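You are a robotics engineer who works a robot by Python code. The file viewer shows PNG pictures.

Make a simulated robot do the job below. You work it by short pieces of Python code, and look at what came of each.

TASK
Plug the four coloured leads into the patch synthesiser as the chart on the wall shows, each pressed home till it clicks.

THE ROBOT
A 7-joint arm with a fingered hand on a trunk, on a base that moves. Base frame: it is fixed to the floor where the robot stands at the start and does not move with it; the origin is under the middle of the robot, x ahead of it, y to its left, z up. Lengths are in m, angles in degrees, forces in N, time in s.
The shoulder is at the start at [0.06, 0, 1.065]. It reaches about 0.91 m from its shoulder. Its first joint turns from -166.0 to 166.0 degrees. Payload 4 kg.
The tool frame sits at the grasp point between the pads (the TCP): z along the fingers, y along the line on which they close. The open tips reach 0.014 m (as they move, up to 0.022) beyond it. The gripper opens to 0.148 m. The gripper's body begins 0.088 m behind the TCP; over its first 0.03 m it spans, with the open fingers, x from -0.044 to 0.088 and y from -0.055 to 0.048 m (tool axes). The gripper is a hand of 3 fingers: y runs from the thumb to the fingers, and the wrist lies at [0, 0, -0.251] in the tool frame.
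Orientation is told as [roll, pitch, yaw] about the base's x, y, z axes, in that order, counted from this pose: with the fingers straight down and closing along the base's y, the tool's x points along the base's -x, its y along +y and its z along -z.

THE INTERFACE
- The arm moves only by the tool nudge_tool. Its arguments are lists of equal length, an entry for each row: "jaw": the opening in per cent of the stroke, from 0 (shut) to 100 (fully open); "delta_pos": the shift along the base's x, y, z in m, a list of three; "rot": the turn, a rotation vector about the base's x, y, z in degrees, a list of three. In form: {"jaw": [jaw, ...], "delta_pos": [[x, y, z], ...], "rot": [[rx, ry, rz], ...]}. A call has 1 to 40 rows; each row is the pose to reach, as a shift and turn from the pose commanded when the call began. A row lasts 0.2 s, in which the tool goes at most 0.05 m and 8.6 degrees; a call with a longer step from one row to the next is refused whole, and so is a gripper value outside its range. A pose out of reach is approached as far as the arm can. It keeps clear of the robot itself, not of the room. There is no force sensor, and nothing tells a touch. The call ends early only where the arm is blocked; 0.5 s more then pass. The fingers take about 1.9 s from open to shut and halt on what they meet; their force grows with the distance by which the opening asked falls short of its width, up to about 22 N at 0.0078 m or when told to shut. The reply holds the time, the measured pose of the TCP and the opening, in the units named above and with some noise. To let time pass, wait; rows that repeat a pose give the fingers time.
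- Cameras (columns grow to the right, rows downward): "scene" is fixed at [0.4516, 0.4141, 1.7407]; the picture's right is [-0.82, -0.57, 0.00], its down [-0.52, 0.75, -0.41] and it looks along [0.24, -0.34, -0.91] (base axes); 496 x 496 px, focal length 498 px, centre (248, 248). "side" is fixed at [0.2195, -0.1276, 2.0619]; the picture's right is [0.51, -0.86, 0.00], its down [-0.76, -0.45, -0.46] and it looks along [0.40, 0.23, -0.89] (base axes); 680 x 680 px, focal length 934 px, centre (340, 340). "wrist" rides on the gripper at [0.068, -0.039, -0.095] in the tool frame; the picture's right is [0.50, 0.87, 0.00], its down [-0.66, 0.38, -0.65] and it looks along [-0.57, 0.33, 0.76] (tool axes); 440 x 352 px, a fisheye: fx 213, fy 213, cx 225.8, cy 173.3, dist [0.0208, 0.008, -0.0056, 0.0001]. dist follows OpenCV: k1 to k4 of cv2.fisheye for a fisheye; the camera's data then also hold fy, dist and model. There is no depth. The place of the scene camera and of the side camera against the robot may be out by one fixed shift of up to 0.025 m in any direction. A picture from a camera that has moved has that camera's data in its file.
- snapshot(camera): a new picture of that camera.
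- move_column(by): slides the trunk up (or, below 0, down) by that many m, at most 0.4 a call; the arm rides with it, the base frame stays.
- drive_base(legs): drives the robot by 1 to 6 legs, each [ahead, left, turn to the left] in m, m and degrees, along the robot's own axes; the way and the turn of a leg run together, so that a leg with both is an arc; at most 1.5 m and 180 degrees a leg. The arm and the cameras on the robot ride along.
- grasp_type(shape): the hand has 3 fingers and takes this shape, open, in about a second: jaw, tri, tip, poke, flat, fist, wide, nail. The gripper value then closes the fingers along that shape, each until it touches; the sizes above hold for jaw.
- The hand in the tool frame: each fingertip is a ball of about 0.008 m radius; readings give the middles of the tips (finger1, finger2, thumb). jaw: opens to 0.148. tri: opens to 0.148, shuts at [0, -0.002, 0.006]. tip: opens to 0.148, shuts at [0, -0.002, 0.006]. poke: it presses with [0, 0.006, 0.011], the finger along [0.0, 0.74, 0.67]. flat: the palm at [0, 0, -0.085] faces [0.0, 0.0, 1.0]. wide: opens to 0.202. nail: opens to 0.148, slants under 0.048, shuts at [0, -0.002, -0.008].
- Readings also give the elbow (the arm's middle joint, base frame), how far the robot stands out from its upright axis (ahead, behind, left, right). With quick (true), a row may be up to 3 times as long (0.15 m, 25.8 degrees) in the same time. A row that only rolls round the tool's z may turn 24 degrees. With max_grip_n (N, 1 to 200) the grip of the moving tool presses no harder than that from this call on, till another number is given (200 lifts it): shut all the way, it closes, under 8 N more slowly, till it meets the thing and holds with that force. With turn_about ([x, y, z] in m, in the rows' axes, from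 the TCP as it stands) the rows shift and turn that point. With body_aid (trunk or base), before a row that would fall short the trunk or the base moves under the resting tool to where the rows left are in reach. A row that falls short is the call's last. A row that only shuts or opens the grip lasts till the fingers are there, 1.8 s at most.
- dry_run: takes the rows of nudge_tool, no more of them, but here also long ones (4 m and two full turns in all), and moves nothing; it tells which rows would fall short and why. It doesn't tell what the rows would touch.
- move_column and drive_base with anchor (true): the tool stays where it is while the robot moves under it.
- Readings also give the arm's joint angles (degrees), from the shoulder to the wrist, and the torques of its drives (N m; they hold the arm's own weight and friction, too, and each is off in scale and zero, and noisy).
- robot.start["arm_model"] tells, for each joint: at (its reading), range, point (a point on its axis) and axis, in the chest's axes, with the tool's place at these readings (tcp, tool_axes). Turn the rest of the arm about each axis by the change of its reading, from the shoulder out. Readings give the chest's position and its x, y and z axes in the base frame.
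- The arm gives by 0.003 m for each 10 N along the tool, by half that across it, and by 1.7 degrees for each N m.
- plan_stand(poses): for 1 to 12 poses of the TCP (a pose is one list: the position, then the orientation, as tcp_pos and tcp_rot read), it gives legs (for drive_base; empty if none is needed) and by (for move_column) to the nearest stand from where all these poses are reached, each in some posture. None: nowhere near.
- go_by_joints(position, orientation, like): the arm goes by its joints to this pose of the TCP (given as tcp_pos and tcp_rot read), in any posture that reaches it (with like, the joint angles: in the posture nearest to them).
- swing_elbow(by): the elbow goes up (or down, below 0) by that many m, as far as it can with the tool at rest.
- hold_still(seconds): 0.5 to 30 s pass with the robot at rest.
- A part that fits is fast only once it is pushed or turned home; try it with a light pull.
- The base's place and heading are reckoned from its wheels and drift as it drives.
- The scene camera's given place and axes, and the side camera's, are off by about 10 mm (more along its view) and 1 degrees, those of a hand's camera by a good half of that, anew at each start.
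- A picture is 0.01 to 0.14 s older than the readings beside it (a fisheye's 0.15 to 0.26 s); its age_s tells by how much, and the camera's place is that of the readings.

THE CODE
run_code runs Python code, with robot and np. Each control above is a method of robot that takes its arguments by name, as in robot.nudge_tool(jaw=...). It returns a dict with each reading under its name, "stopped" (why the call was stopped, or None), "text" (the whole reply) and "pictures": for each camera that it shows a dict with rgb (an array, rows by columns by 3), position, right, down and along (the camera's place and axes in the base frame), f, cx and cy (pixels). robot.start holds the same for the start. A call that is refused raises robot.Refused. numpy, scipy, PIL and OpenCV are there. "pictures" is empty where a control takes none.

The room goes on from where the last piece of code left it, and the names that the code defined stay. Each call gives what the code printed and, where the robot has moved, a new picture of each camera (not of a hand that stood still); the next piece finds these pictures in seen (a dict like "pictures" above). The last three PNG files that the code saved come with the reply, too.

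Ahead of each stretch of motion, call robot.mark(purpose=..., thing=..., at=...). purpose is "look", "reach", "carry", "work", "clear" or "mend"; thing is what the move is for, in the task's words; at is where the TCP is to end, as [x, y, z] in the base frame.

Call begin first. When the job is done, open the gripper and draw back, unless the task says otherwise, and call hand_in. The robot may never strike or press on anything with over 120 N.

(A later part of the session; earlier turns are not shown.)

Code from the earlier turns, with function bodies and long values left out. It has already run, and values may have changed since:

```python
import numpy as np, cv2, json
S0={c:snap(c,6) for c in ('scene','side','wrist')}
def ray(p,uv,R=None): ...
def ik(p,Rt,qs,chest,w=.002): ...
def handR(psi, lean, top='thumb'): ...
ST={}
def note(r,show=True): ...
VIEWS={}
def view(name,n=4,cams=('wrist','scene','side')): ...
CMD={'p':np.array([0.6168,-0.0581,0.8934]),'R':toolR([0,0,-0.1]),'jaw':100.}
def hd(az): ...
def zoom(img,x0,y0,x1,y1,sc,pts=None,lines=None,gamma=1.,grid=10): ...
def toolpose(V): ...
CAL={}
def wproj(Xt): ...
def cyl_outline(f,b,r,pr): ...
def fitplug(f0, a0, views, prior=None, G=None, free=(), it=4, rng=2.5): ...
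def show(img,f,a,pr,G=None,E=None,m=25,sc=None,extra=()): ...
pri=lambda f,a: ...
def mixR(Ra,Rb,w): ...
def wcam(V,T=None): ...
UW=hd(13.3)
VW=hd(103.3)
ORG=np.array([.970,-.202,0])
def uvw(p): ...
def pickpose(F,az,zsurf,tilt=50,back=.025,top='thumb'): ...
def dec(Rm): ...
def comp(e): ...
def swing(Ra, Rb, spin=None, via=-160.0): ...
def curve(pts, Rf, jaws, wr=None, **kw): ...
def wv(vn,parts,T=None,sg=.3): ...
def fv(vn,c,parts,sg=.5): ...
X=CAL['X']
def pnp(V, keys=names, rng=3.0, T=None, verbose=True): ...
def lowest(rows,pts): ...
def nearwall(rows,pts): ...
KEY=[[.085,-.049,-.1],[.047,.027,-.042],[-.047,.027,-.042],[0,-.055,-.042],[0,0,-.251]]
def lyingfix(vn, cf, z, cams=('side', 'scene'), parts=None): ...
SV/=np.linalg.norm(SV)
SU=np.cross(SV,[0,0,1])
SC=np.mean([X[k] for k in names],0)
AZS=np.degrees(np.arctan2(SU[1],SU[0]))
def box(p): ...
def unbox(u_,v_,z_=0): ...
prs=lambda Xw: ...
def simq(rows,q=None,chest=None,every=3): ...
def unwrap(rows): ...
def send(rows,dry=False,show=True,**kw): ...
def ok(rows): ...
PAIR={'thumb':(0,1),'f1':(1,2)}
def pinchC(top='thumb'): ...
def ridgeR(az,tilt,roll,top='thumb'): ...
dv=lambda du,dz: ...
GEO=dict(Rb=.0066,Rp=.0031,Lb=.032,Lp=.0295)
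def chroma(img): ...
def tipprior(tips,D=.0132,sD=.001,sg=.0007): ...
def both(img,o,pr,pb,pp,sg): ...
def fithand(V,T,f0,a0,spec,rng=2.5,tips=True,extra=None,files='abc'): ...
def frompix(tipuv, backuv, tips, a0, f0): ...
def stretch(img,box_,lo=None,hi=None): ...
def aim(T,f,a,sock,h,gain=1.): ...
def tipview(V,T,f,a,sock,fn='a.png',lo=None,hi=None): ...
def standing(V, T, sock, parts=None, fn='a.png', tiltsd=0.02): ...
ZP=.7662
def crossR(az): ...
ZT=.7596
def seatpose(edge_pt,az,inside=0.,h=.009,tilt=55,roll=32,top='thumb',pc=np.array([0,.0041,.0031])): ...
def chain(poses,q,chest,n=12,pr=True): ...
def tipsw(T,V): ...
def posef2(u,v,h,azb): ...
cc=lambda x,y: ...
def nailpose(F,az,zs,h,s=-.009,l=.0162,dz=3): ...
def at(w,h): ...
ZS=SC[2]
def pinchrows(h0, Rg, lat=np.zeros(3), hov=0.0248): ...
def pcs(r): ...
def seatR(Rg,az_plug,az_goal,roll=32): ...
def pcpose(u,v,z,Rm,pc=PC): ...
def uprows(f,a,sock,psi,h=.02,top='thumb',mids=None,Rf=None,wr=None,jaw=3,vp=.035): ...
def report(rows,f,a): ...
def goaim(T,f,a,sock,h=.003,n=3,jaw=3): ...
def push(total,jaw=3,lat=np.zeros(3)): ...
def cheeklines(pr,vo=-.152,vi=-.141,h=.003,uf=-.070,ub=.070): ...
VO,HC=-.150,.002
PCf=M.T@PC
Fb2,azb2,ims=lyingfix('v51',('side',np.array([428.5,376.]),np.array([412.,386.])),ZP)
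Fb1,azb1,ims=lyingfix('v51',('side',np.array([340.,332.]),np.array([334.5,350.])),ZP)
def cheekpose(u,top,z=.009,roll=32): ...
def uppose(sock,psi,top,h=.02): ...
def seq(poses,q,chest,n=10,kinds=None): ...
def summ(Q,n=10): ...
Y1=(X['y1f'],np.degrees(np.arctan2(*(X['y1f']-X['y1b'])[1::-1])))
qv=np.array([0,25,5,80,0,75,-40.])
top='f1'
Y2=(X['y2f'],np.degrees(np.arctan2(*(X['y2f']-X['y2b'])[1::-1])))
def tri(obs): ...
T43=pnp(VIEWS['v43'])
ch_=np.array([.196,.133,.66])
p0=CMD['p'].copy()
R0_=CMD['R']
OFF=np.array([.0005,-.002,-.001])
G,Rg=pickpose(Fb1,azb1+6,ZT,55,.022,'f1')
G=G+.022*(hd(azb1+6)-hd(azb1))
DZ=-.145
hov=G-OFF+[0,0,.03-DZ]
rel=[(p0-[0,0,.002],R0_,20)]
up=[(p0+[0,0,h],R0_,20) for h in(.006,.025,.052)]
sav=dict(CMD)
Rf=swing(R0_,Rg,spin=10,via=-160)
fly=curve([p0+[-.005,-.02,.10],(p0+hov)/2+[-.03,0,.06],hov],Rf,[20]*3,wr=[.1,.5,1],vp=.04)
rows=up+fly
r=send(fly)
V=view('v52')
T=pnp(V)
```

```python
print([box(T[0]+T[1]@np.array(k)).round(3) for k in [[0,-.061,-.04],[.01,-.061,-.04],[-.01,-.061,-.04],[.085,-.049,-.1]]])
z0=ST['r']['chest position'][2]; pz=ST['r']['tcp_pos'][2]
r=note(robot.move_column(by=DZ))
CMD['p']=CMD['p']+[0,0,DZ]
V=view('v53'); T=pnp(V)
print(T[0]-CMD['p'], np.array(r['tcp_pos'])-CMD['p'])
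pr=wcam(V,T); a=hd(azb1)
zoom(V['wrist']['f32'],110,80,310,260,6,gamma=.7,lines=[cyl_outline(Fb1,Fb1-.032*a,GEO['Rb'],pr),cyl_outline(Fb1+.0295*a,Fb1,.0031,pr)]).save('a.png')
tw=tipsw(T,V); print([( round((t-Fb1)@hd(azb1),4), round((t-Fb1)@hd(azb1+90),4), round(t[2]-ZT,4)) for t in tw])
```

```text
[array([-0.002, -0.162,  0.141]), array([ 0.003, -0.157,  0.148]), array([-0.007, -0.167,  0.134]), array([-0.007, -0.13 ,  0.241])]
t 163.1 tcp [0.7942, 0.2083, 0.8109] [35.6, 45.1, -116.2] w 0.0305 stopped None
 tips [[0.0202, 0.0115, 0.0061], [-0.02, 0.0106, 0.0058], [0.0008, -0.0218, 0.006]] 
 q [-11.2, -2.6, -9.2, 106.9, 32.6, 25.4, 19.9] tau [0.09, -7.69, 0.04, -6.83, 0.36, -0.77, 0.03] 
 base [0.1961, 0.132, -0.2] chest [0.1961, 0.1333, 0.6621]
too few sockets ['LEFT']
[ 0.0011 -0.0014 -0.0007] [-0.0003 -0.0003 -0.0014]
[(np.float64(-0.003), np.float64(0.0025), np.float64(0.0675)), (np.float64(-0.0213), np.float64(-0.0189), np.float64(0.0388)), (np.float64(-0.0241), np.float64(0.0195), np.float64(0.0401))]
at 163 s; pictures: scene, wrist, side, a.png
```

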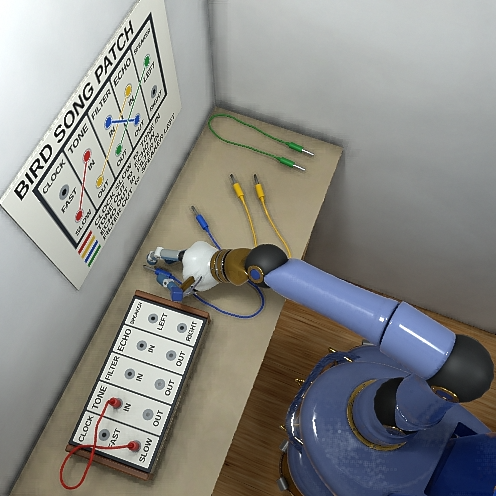

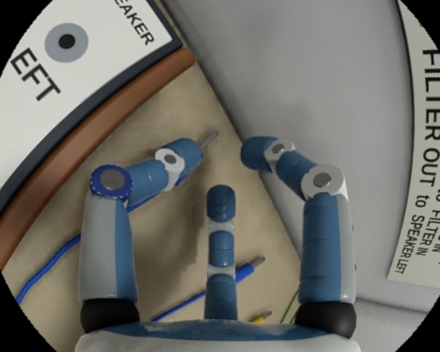

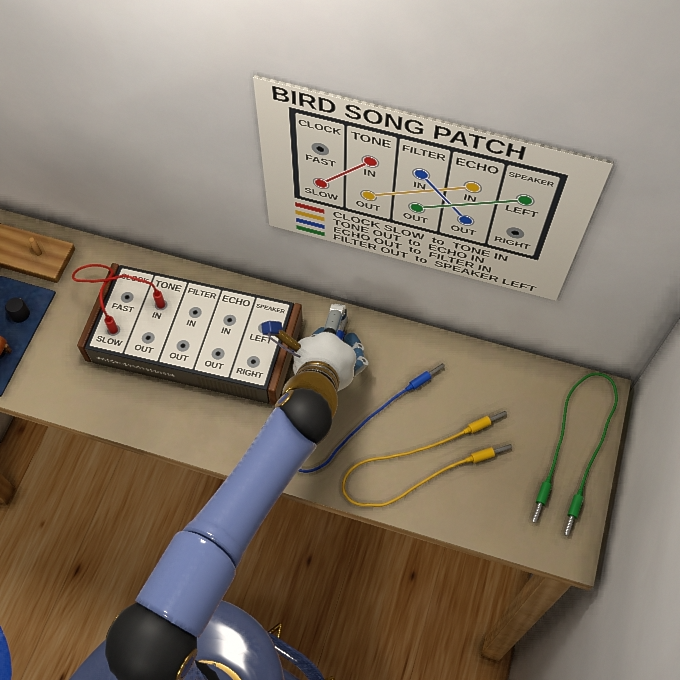

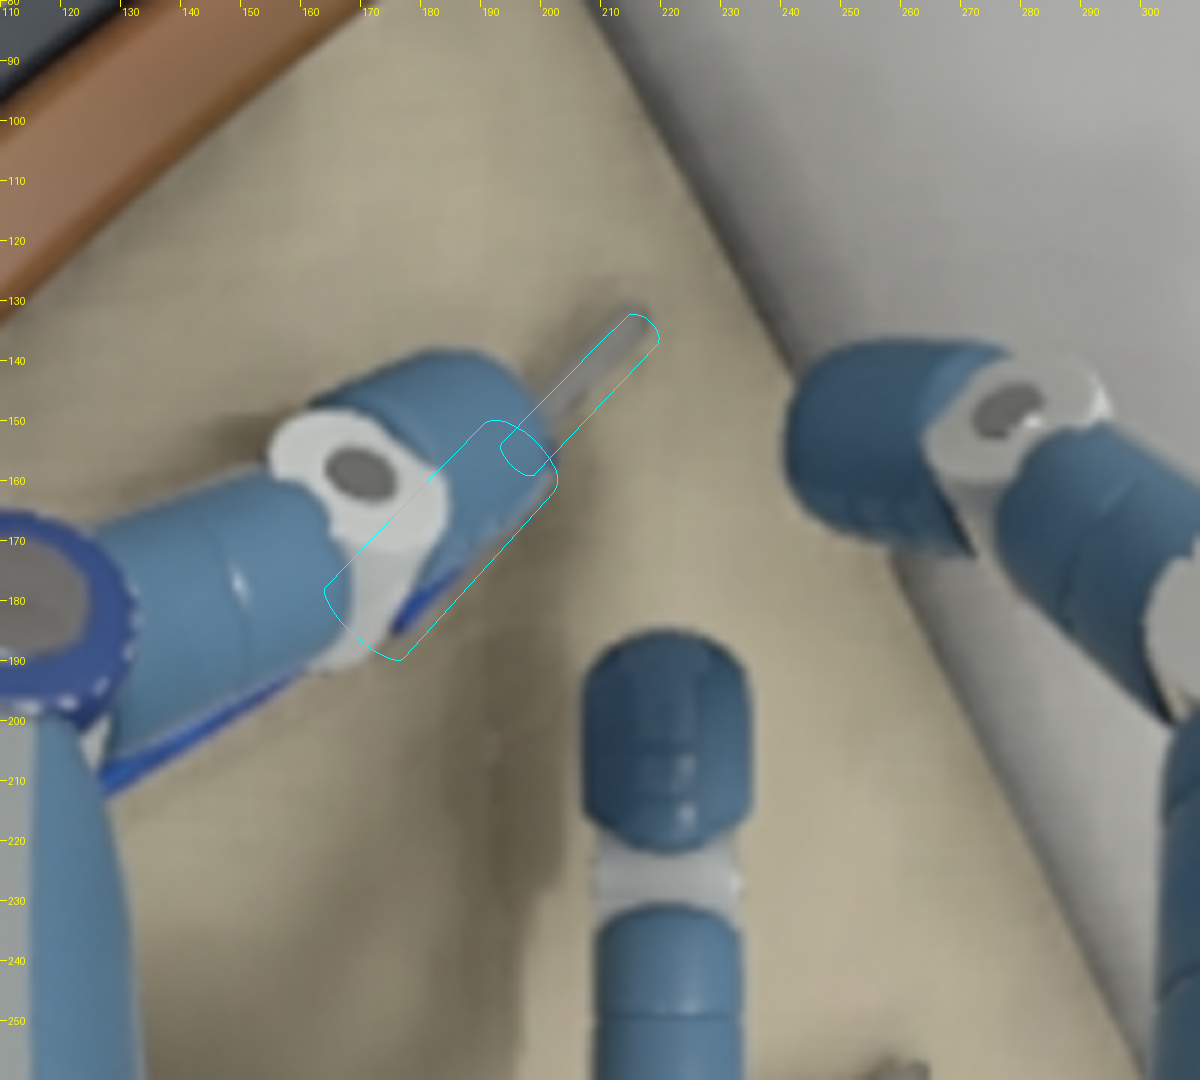

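```python
def refit(V,T,F0,az0,z,parts,azsd=1.,possd=.004,rng=3.):
    tp,tR=T; a0=hd(az0)
    def pri(f,a):
        A=tR@a; Fw=tp+tR@f
        return np.r_[(Fw[2]-z)/.0001,A[2]/.002,np.degrees(A@hd(az0+90))/azsd,(Fw-F0)[:2]/possd]
    f,a,Gx,E,so=fitplug((F0-tp)@tR,a0@tR,[(V['wrist']['f32'],CAL['mp'],wproj,parts,.3)],pri,rng=rng)
    F=tp+tR@f; A=tR@a; az=np.degrees(np.arctan2(A[1],A[0])); print('refit',((F-F0)@hd(az0)).round(4),((F-F0)@hd(az0+90)).round(4),'daz',round(az-az0,1),'cost',round(so.cost,1))
    return F,az,show(V['wrist']['f32'],f,a,wproj,E=E[0],m=12)
def straddle(T,V,F,az,zs,top):
    tw=tipsw(T,V); i,j=PAIR[top]; m=(tw[i]+tw[j])/2
    s,l,h=(m-F)@hd(az),(m-F)@hd(az+90),m[2]-zs
    print('pinch middle: along %.4f left %.4f height %.4f'%(s,l,h),'tips',[( round((t-F)@hd(az),4), round((t-F)@hd(az+90),4), round(t[2]-zs,4)) for t in tw])
    return s,l,h
F_,az_,im=refit(V,T,Fb1+[.001,.0017,0],azb1,ZP,[('side','Rp',1,.010,.025,5),('side','Rp',-1,.008,.025,5),('tip',)],azsd=.7); im.save('c.png')
s,l,h=straddle(T,V,F_,az_,ZT,'f1')
d=(-.0245-s)*hd(az_)-l*hd(az_+90); h0=CMD['p']+d-[0,0,h-.0248]; print(d)
r=send([(CMD['p']+d*.7-[0,0,.006],Rg,20),(h0,Rg,20),(h0-[0,0,.008],Rg,20)])
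V=view('v54'); T=toolpose(V)
pr=wcam(V,T); a=hd(az_)
zoom(V['wrist']['f32'],140,100,290,240,8,gamma=.7,lines=[cyl_outline(F_,F_-.032*a,GEO['Rb'],pr),cyl_outline(F_+.0295*a,F_,.0031,pr)]).save('a.png')
s,l,h=straddle(T,V,F_,az_,ZT,'f1')
```

```text
refit 0.0006 0.0005 daz 0.3 cost 18.8
pinch middle: along -0.0247 left -0.0015 height 0.0395 tips [(np.float64(-0.005), np.float64(0.0007), np.float64(0.0675)), (np.float64(-0.0233), np.float64(-0.0207), np.float64(0.0388)), (np.float64(-0.026), np.float64(0.0177), np.float64(0.0401))]
[-0.0002  0.0015  0.    ]
t 164.1 err mm [ 0.5 -0.2 -0.3] deg [-0.1 -0.   0.2] w 0.0305 tips [[20.2, 11.5, 6.1], [-20.0, 10.6, 5.8], [0.8, -21.8, 6.0]] 
  q [-11.7, -2.0, -9.6, 110.4, 37.9, 22.0, 14.3] tau [0.07, -7.83, 0.18, -7.16, 0.26, -0.64, 0.08]
pinch middle: along -0.0269 left 0.0001 height 0.0152 tips [(np.float64(-0.0071), np.float64(0.0021), np.float64(0.0432)), (np.float64(-0.0255), np.float64(-0.0191), np.float64(0.0145)), (np.float64(-0.0282), np.float64(0.0192), np.float64(0.0159))]
at 164 s; pictures: scene, wrist, side, c.png, a.png
```

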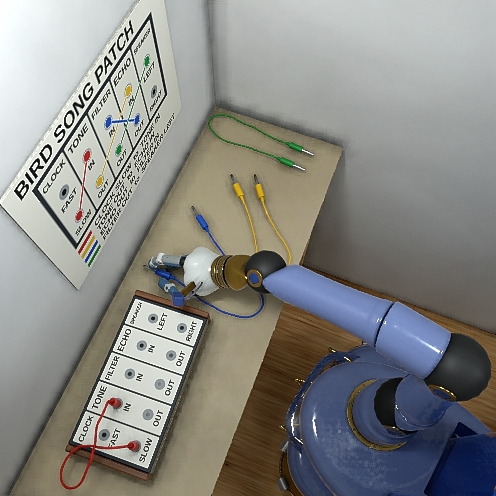

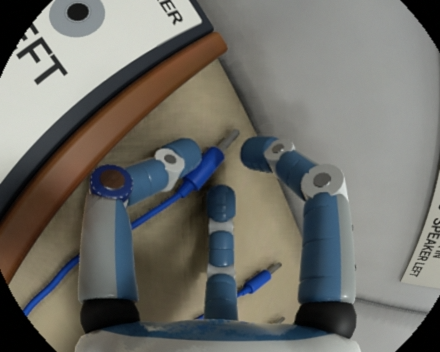

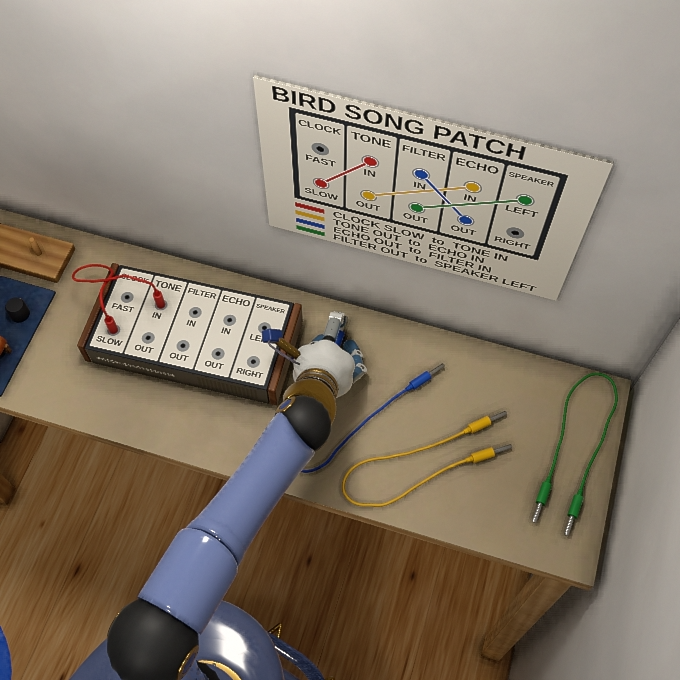

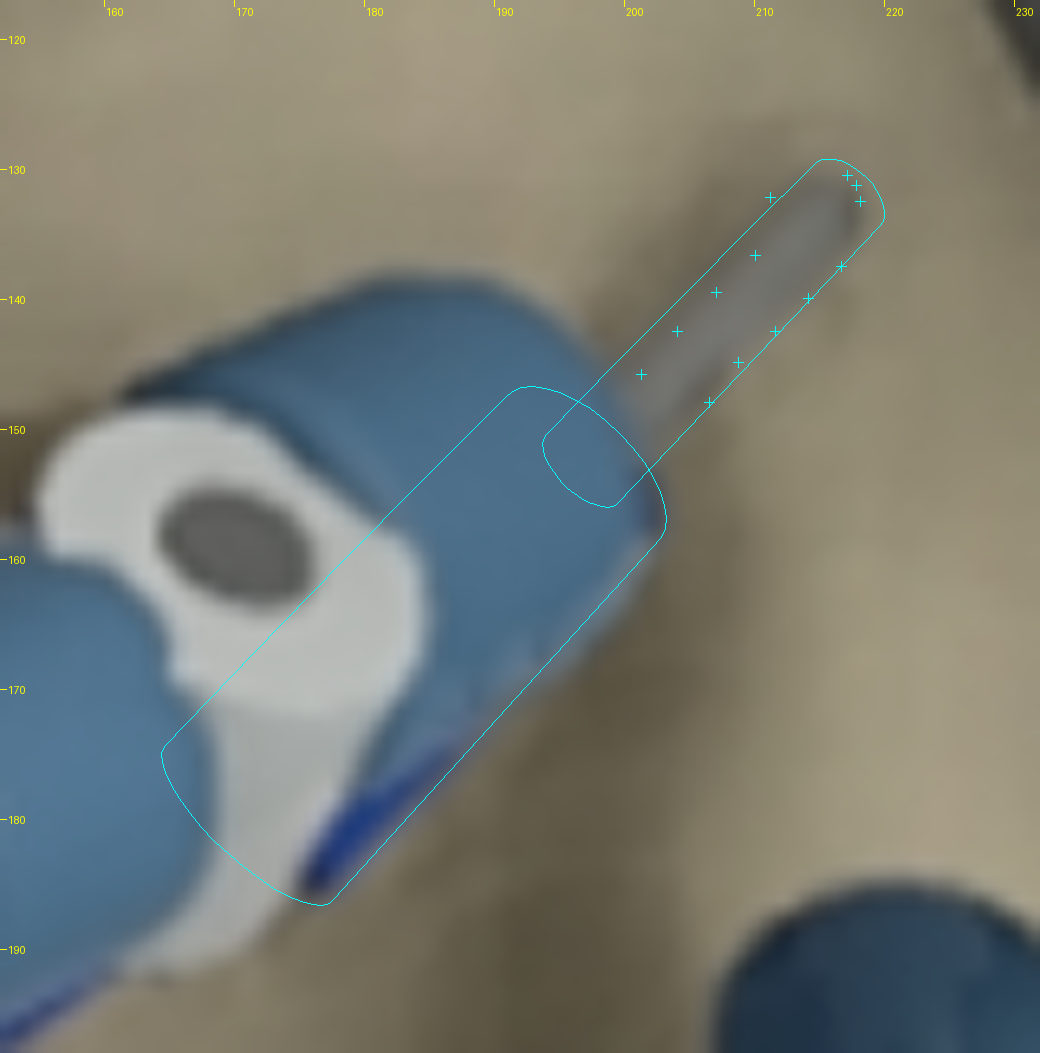

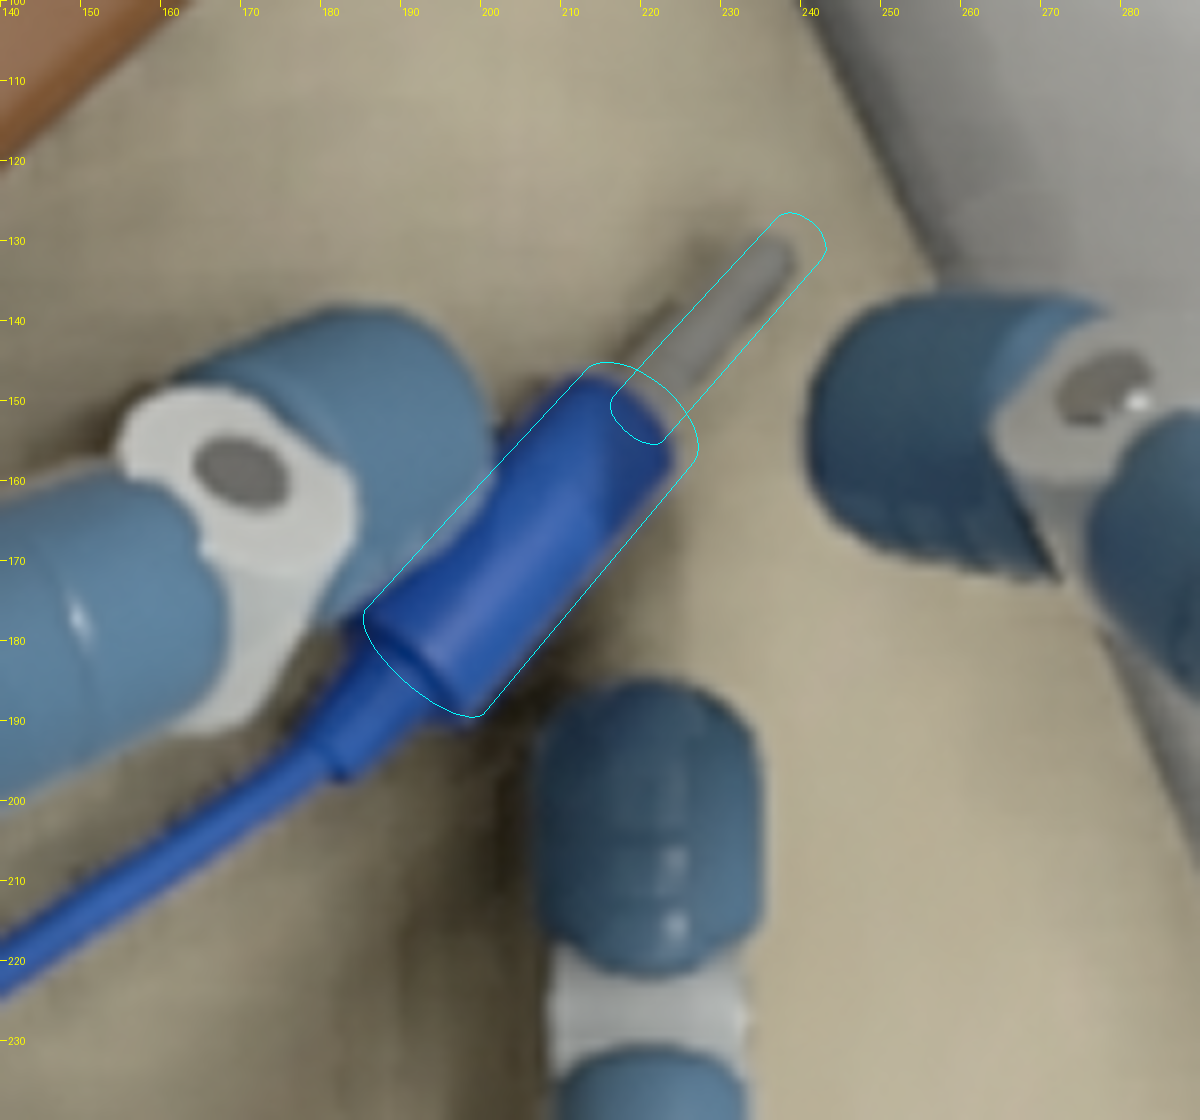

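```python
def refit2(V,T,F0,az0,z,pb,pp,azsd=1.5,possd=.004,rng=3.):
    tp,tR=T; a0=hd(az0)
    def pri(f,a):
        A=tR@a; Fw=tp+tR@f
        return np.r_[(Fw[2]-z)/.0007,A[2]/.002,np.degrees(A@hd(az0+90))/azsd,(Fw-F0)[:2]/possd]
    f,a,Gx,E,so=fitplug((F0-tp)@tR,a0@tR,both(V['wrist']['f32'],CAL['mp'],wproj,pb,pp,.3),pri,rng=rng)
    F=tp+tR@f; A=tR@a; az=np.degrees(np.arctan2(A[1],A[0])); print('refit',((F-F0)@hd(az0)).round(4),((F-F0)@hd(az0+90)).round(4),'dz',round(F[2]-z,4),'daz',round(az-az0,1),'cost',round(so.cost,1))
    return F,az,show(V['wrist']['f32'],f,a,wproj,E=(np.vstack([e[0] for e in E]),),m=12)
PB_F1=[('side','Rb',1,-.031,-.003,8),('side','Rb',-1,-.008,-.002,3),('front',[-60,-45,-30,-15,0,15,30,45,60]),('back',[-110,-120,110,120])]
F_,az_,im=refit2(V,T,F_-.0018*hd(az_),az_,ZP,PB_F1,None); im.save('c.png')
s,l,h=straddle(T,V,F_,az_,F_[2]-.0066,'f1')
```

```text
refit -0.0002 0.0002 dz -0.0011 daz 1.1 cost 9.4
pinch middle: along -0.0249 left 0.0003 height 0.0164 tips [(np.float64(-0.0051), np.float64(0.002), np.float64(0.0444)), (np.float64(-0.0239), np.float64(-0.0189), np.float64(0.0157)), (np.float64(-0.0259), np.float64(0.0195), np.float64(0.0171))]
at 164 s; pictures: c.png
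```

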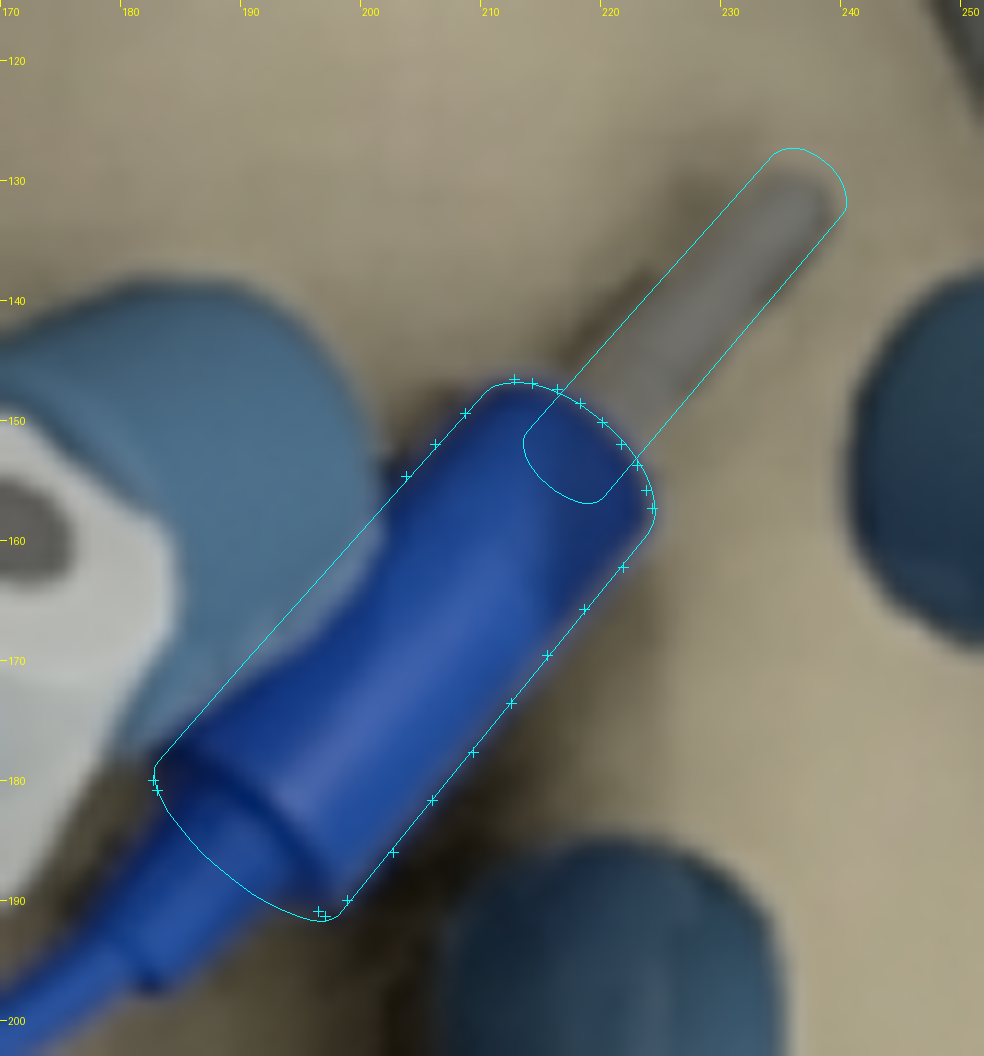

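```python
def pinch(h,lat=np.zeros(3)):
    b=CMD['p']+lat+[0,0,.0243-h]; Rg=CMD['R']
    rows=[(b-[0,0,d],Rg,j) for d,j in [(.014,20),(.0184,20),(.0204,16),(.0219,12),(.0224,8),(.0224,8)]]
    return send(rows,max_grip_n=8)
r=pinch(.016)
V=view('v55'); T=toolpose(V)
pr=wcam(V,T); a=hd(az_)
zoom(V['wrist']['f32'],160,100,290,240,8,gamma=.7,lines=[cyl_outline(F_,F_-.032*a,GEO['Rb'],pr),cyl_outline(F_+.0295*a,F_,.0031,pr)]).save('a.png')
s,l,h=straddle(T,V,F_,az_,ZT,'f1')
zoom(V['side']['f32'],300,295,390,385,10,gamma=.8).save('b.png')
```

```text
t 166.0 err mm [-0.8 -1.3  1.6] deg [ 0.2 -0.1  0.1] w 0.023 tips [[7.1, 3.2, 0.7], [-11.3, 8.0, 3.6], [0.0, -14.1, 3.5]] 
  q [-11.9, -1.4, -9.9, 112.1, 42.1, 20.5, 10.0] tau [0.96, -6.67, -0.62, -5.33, -0.04, -0.41, -0.01]
pinch middle: along -0.0216 left -0.0001 height 0.0101 tips [(np.float64(-0.0159), np.float64(0.0013), np.float64(0.0233)), (np.float64(-0.0201), np.float64(-0.0124), np.float64(0.0106)), (np.float64(-0.023), np.float64(0.0122), np.float64(0.0096))]
at 166 s; pictures: scene, wrist, side, a.png, b.png
```

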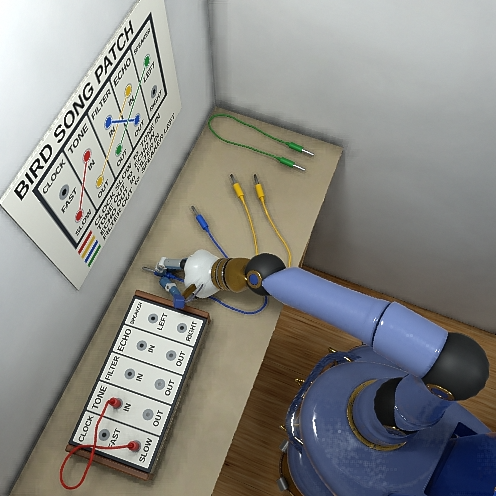

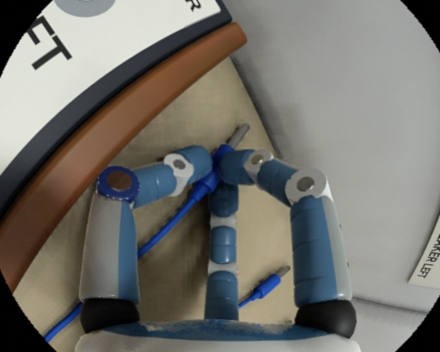

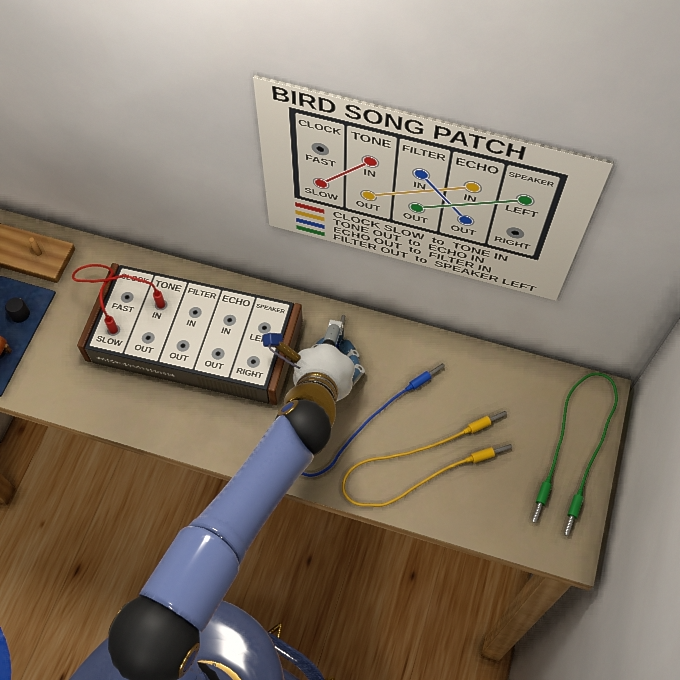

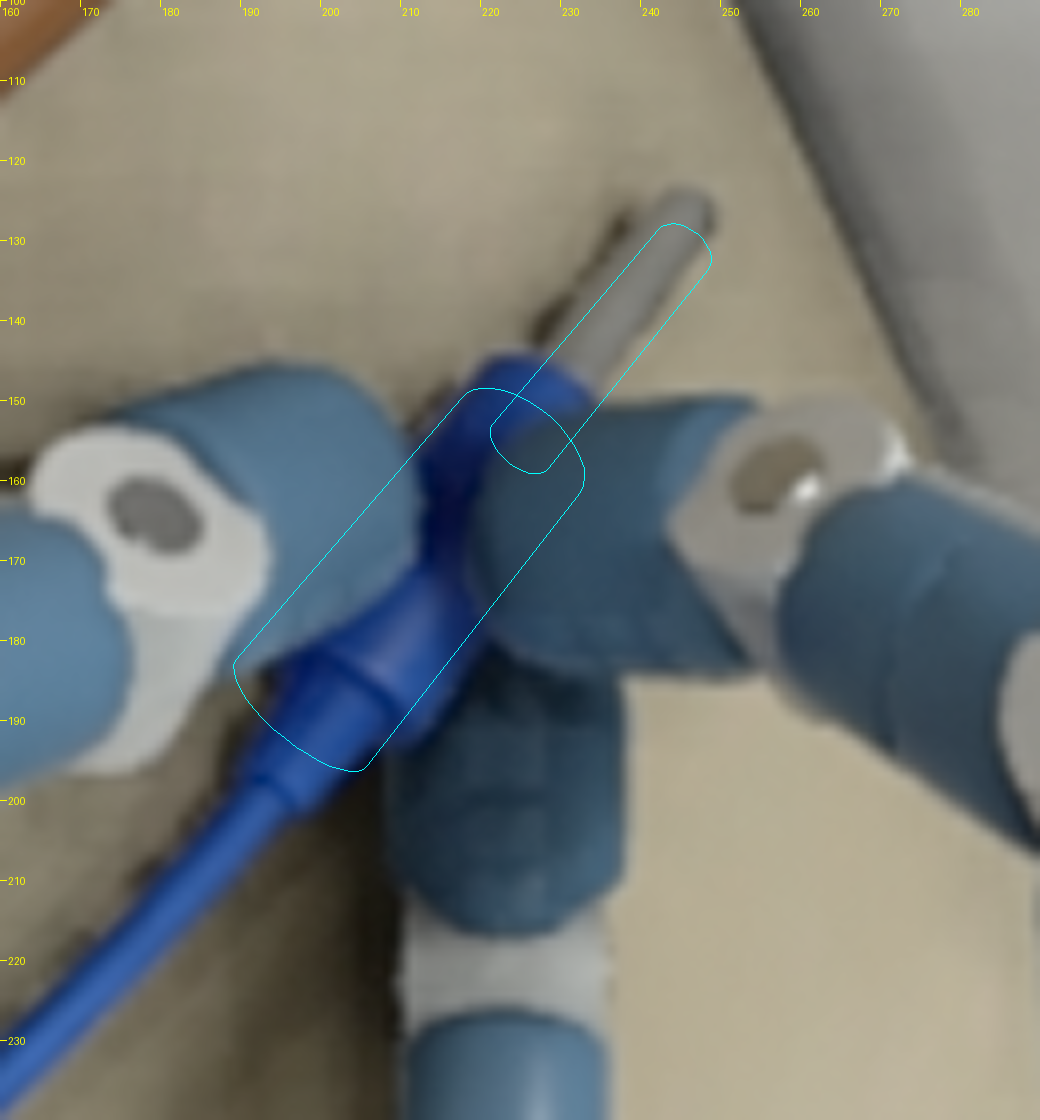

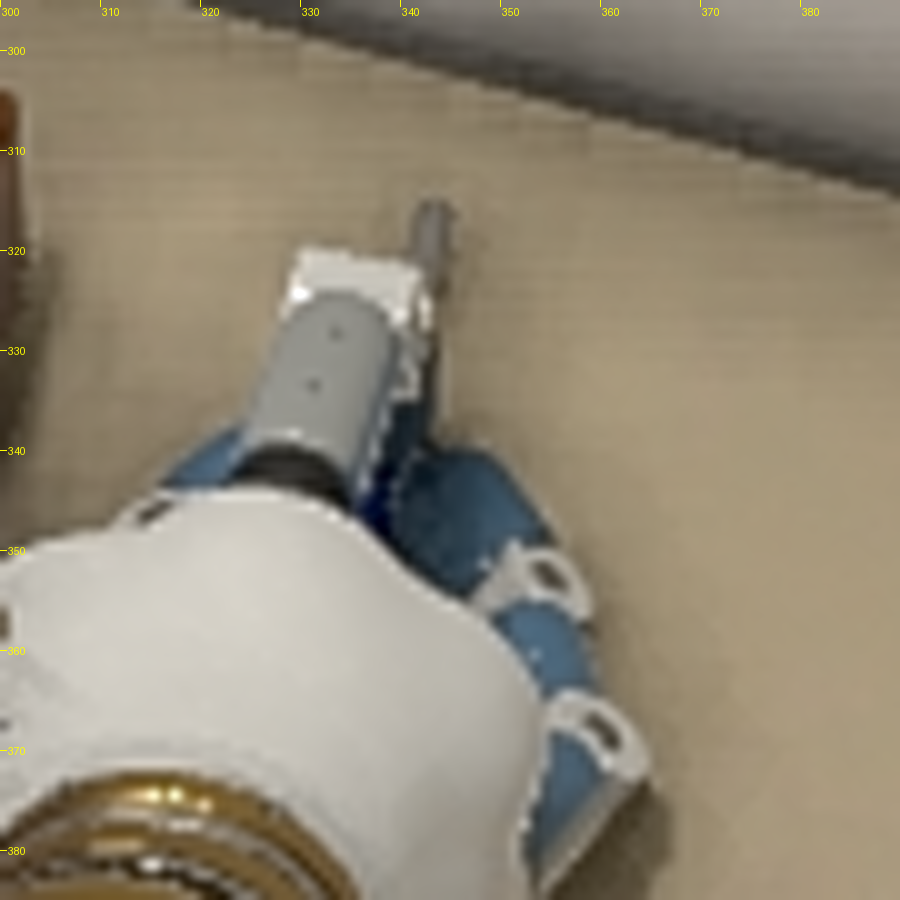

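```python
def handpts(r0=.0135):
    P=[];lab=[]
    for nm,e in [('f1',np.array([.866,.5,0])),('f2',np.array([-.866,.5,0])),('th',np.array([0,-1.,0]))]:
        dr=r0-.0135
        ch=np.array([[r0,.003,.008],[.032+.8*dr,-.010,.011],[.047+.5*dr,-.040,.013],[.035,-.085,.013]])
        for k in range(3):
            for w in np.linspace(0,1,4,endpoint=False):
                x=ch[k]+(ch[k+1]-ch[k])*w; P.append(np.r_[e*x[0]+[0,0,x[1]],x[2]]); lab.append(nm+str(k))
    for z in(-.10,-.124):
        for t in np.radians(np.arange(0,360,30)): P.append([.036*np.cos(t),.036*np.sin(t),z,.012]); lab.append('body')
    for z in(-.16,-.2,-.251): P.append([0,0,z,.036 if z>-.25 else .048]); lab.append('wrist')
    P.append([.078,-.045,-.105,.022]); lab.append('cam')
    return np.array(P),np.array(lab)
FILLED=['TIN','SLOW']
def clear(rows,r0=.0135,show=True,skip=()):
    P,lab=handpts(r0); out=[]
    for i,(p,Rm,_) in enumerate(rows):
        W=p+OFF+P[:,:3]@Rm.T; B=np.c_[(W-SC)@SU,(W-SC)@SV,W[:,2]-ZS]
        def sd(lo,hi):
            q=np.maximum(np.array(lo)-B,B-np.array(hi)); return np.linalg.norm(np.maximum(q,0),axis=1)+np.minimum(q.max(1),0)-P[:,3]
        D={'synth':np.minimum(sd([-.067,-.14,-.06],[.077,.14,0]),sd([-.068,-.15,-.06],[.078,-.14,.002])),'table':W[:,2]-ZT-P[:,3],'wall':-(W-ORG)@UW-P[:,3],'side':(W-ORG)@VW-P[:,3]}
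        for s_ in FILLED:
            if s_ in skip: continue
            c=box(X[s_]); D[s_]=np.hypot(np.maximum(np.hypot(B[:,0]-c[0],B[:,1]-c[1])-.0066,0),np.maximum(B[:,2]-.042,0))-P[:,3]
        k=min(D,key=lambda k:D[k].min()); out.append('%d:%s/%s %.0f'%(i+1,k,lab[D[k].argmin()],D[k].min()*1000))
    if show: print(' | '.join(out))
    return out
OFF=np.array([.0,-.002,-.0005])
R0_=CMD['R']; Rs=seatR(R0_,az_+1,AZS)
b0=box(CMD['p']+OFF+R0_@PCf); print(b0)
u_=.035
def ppose(u,v,z,Rm): return pcpose(u,v,z,Rm,PCf)
wp=[(b0[0],b0[1],b0[2]+.004,0),(b0[0],b0[1],b0[2]+.012,0),(b0[0]-.002,b0[1]+.001,b0[2]+.026,.08),(b0[0]-.006,b0[1]+.005,b0[2]+.043,.26),(b0[0]-.011,b0[1]+.015,.012,.48),(u_+.002,-.181,.021,.7),(u_,-.166,.023,.9),(u_,-.156,.021,1),(u_,VO-.0025,HC+.014,1),(u_,VO-.0005,HC+.0098,1)]
rows=[(ppose(u,v,z,mixR(R0_,Rs,w)),mixR(R0_,Rs,w),8) for u,v,z,w in wp]
clear(rows); simq(rows,every=2); print(ok(rows))
```

```text
[ 0.0519 -0.2104 -0.0442]
1:table/th1 1 | 2:synth/th2 8 | 3:synth/th2 8 | 4:synth/th2 8 | 5:synth/th1 13 | 6:synth/th1 17 | 7:synth/th0 17 | 8:synth/f20 10 | 9:synth/f20 5 | 10:synth/f20 2
1 [-12.  -2. -10. 112.  40.  21.  12.] 0.0
3 [-11.  -2. -10. 109.  38.  25.  16.] 0.0
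5 [-10.  -3. -13. 106.  49.  36.  16.] 0.0
7 [-11.  -4. -14. 107.  61.  41.  16.] 0.0
9 [-11.  -4. -13. 109.  65.  40.  15.] 0.0
10 [-11.  -4. -13. 110.  66.  40.  14.] 0.0
every row is in reach
True
at 166 s; pictures: scene, wrist, side
```

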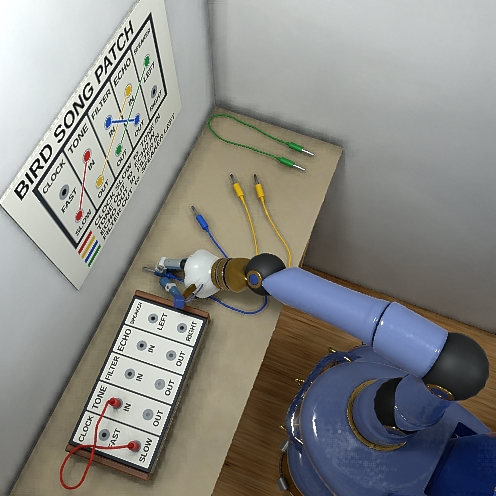

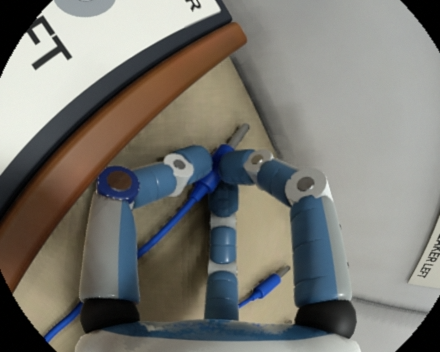

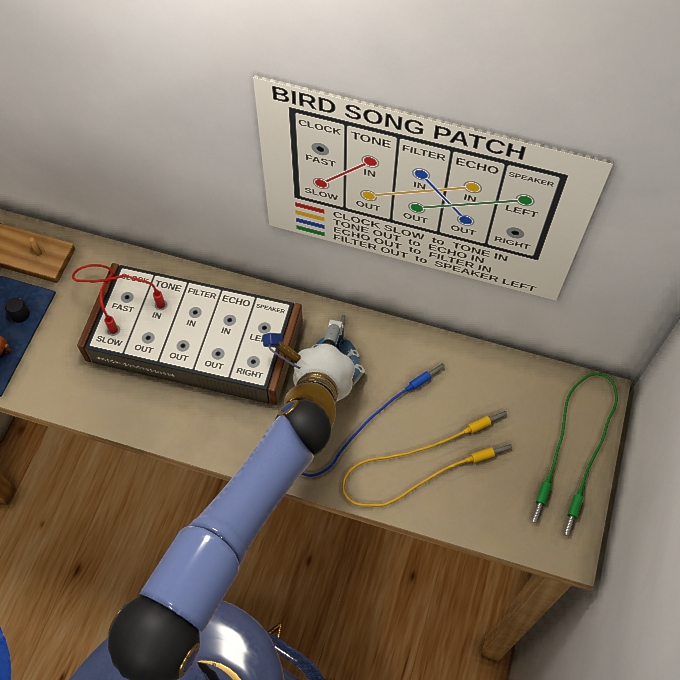

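```python
robot.mark(purpose='carry',thing='blue lead',at=[float(x) for x in rows[-1][0]])
r=send(rows[:-1])
V=view('v56'); T=pnp(V); tw=tipsw(T,V); print([box(t).round(4) for t in tw], T[0]-CMD['p'])
zoom(V['wrist']['f32'],140,80,310,240,7,gamma=.7,lines=cheeklines(wcam(V,T),VO,-.140,HC,-.068,.078)[:2]).save('a.png')
zoom(V['scene']['f32'],120,250,220,330,11,gamma=.8).save('b.png')
zoom(V['side']['f32'],250,285,350,385,10,gamma=.8).save('c.png')
```

```text
t 168.3 err mm [ 0.1 -0.2 -1.4] deg [ 0.1 -0.2 -0.1] w 0.0184 tips [[10.5, 5.6, 4.4], [-11.8, 7.5, 5.3], [0.1, -14.7, 4.6]] 
  q [-10.8, -3.9, -13.1, 109.4, 65.4, 40.4, 14.3] tau [0.27, -7.39, -0.02, -7.35, 0.56, -0.03, 0.06]
pnp ['TIN', 'FIN', 'EIN', 'LEFT', 'FOUT', 'EOUT', 'RIGHT'] shift mm [ 0.4 -3.3  0.3] deg [0.17 0.16 0.08] cost 3.6
[array([ 0.0451, -0.1614,  0.0273]), array([ 0.0361, -0.1645,  0.007 ]), array([ 0.0335, -0.1431,  0.0201])] [ 0.0009 -0.0051 -0.0002]
at 168 s; pictures: scene, wrist, side, a.png, b.png, c.png
```

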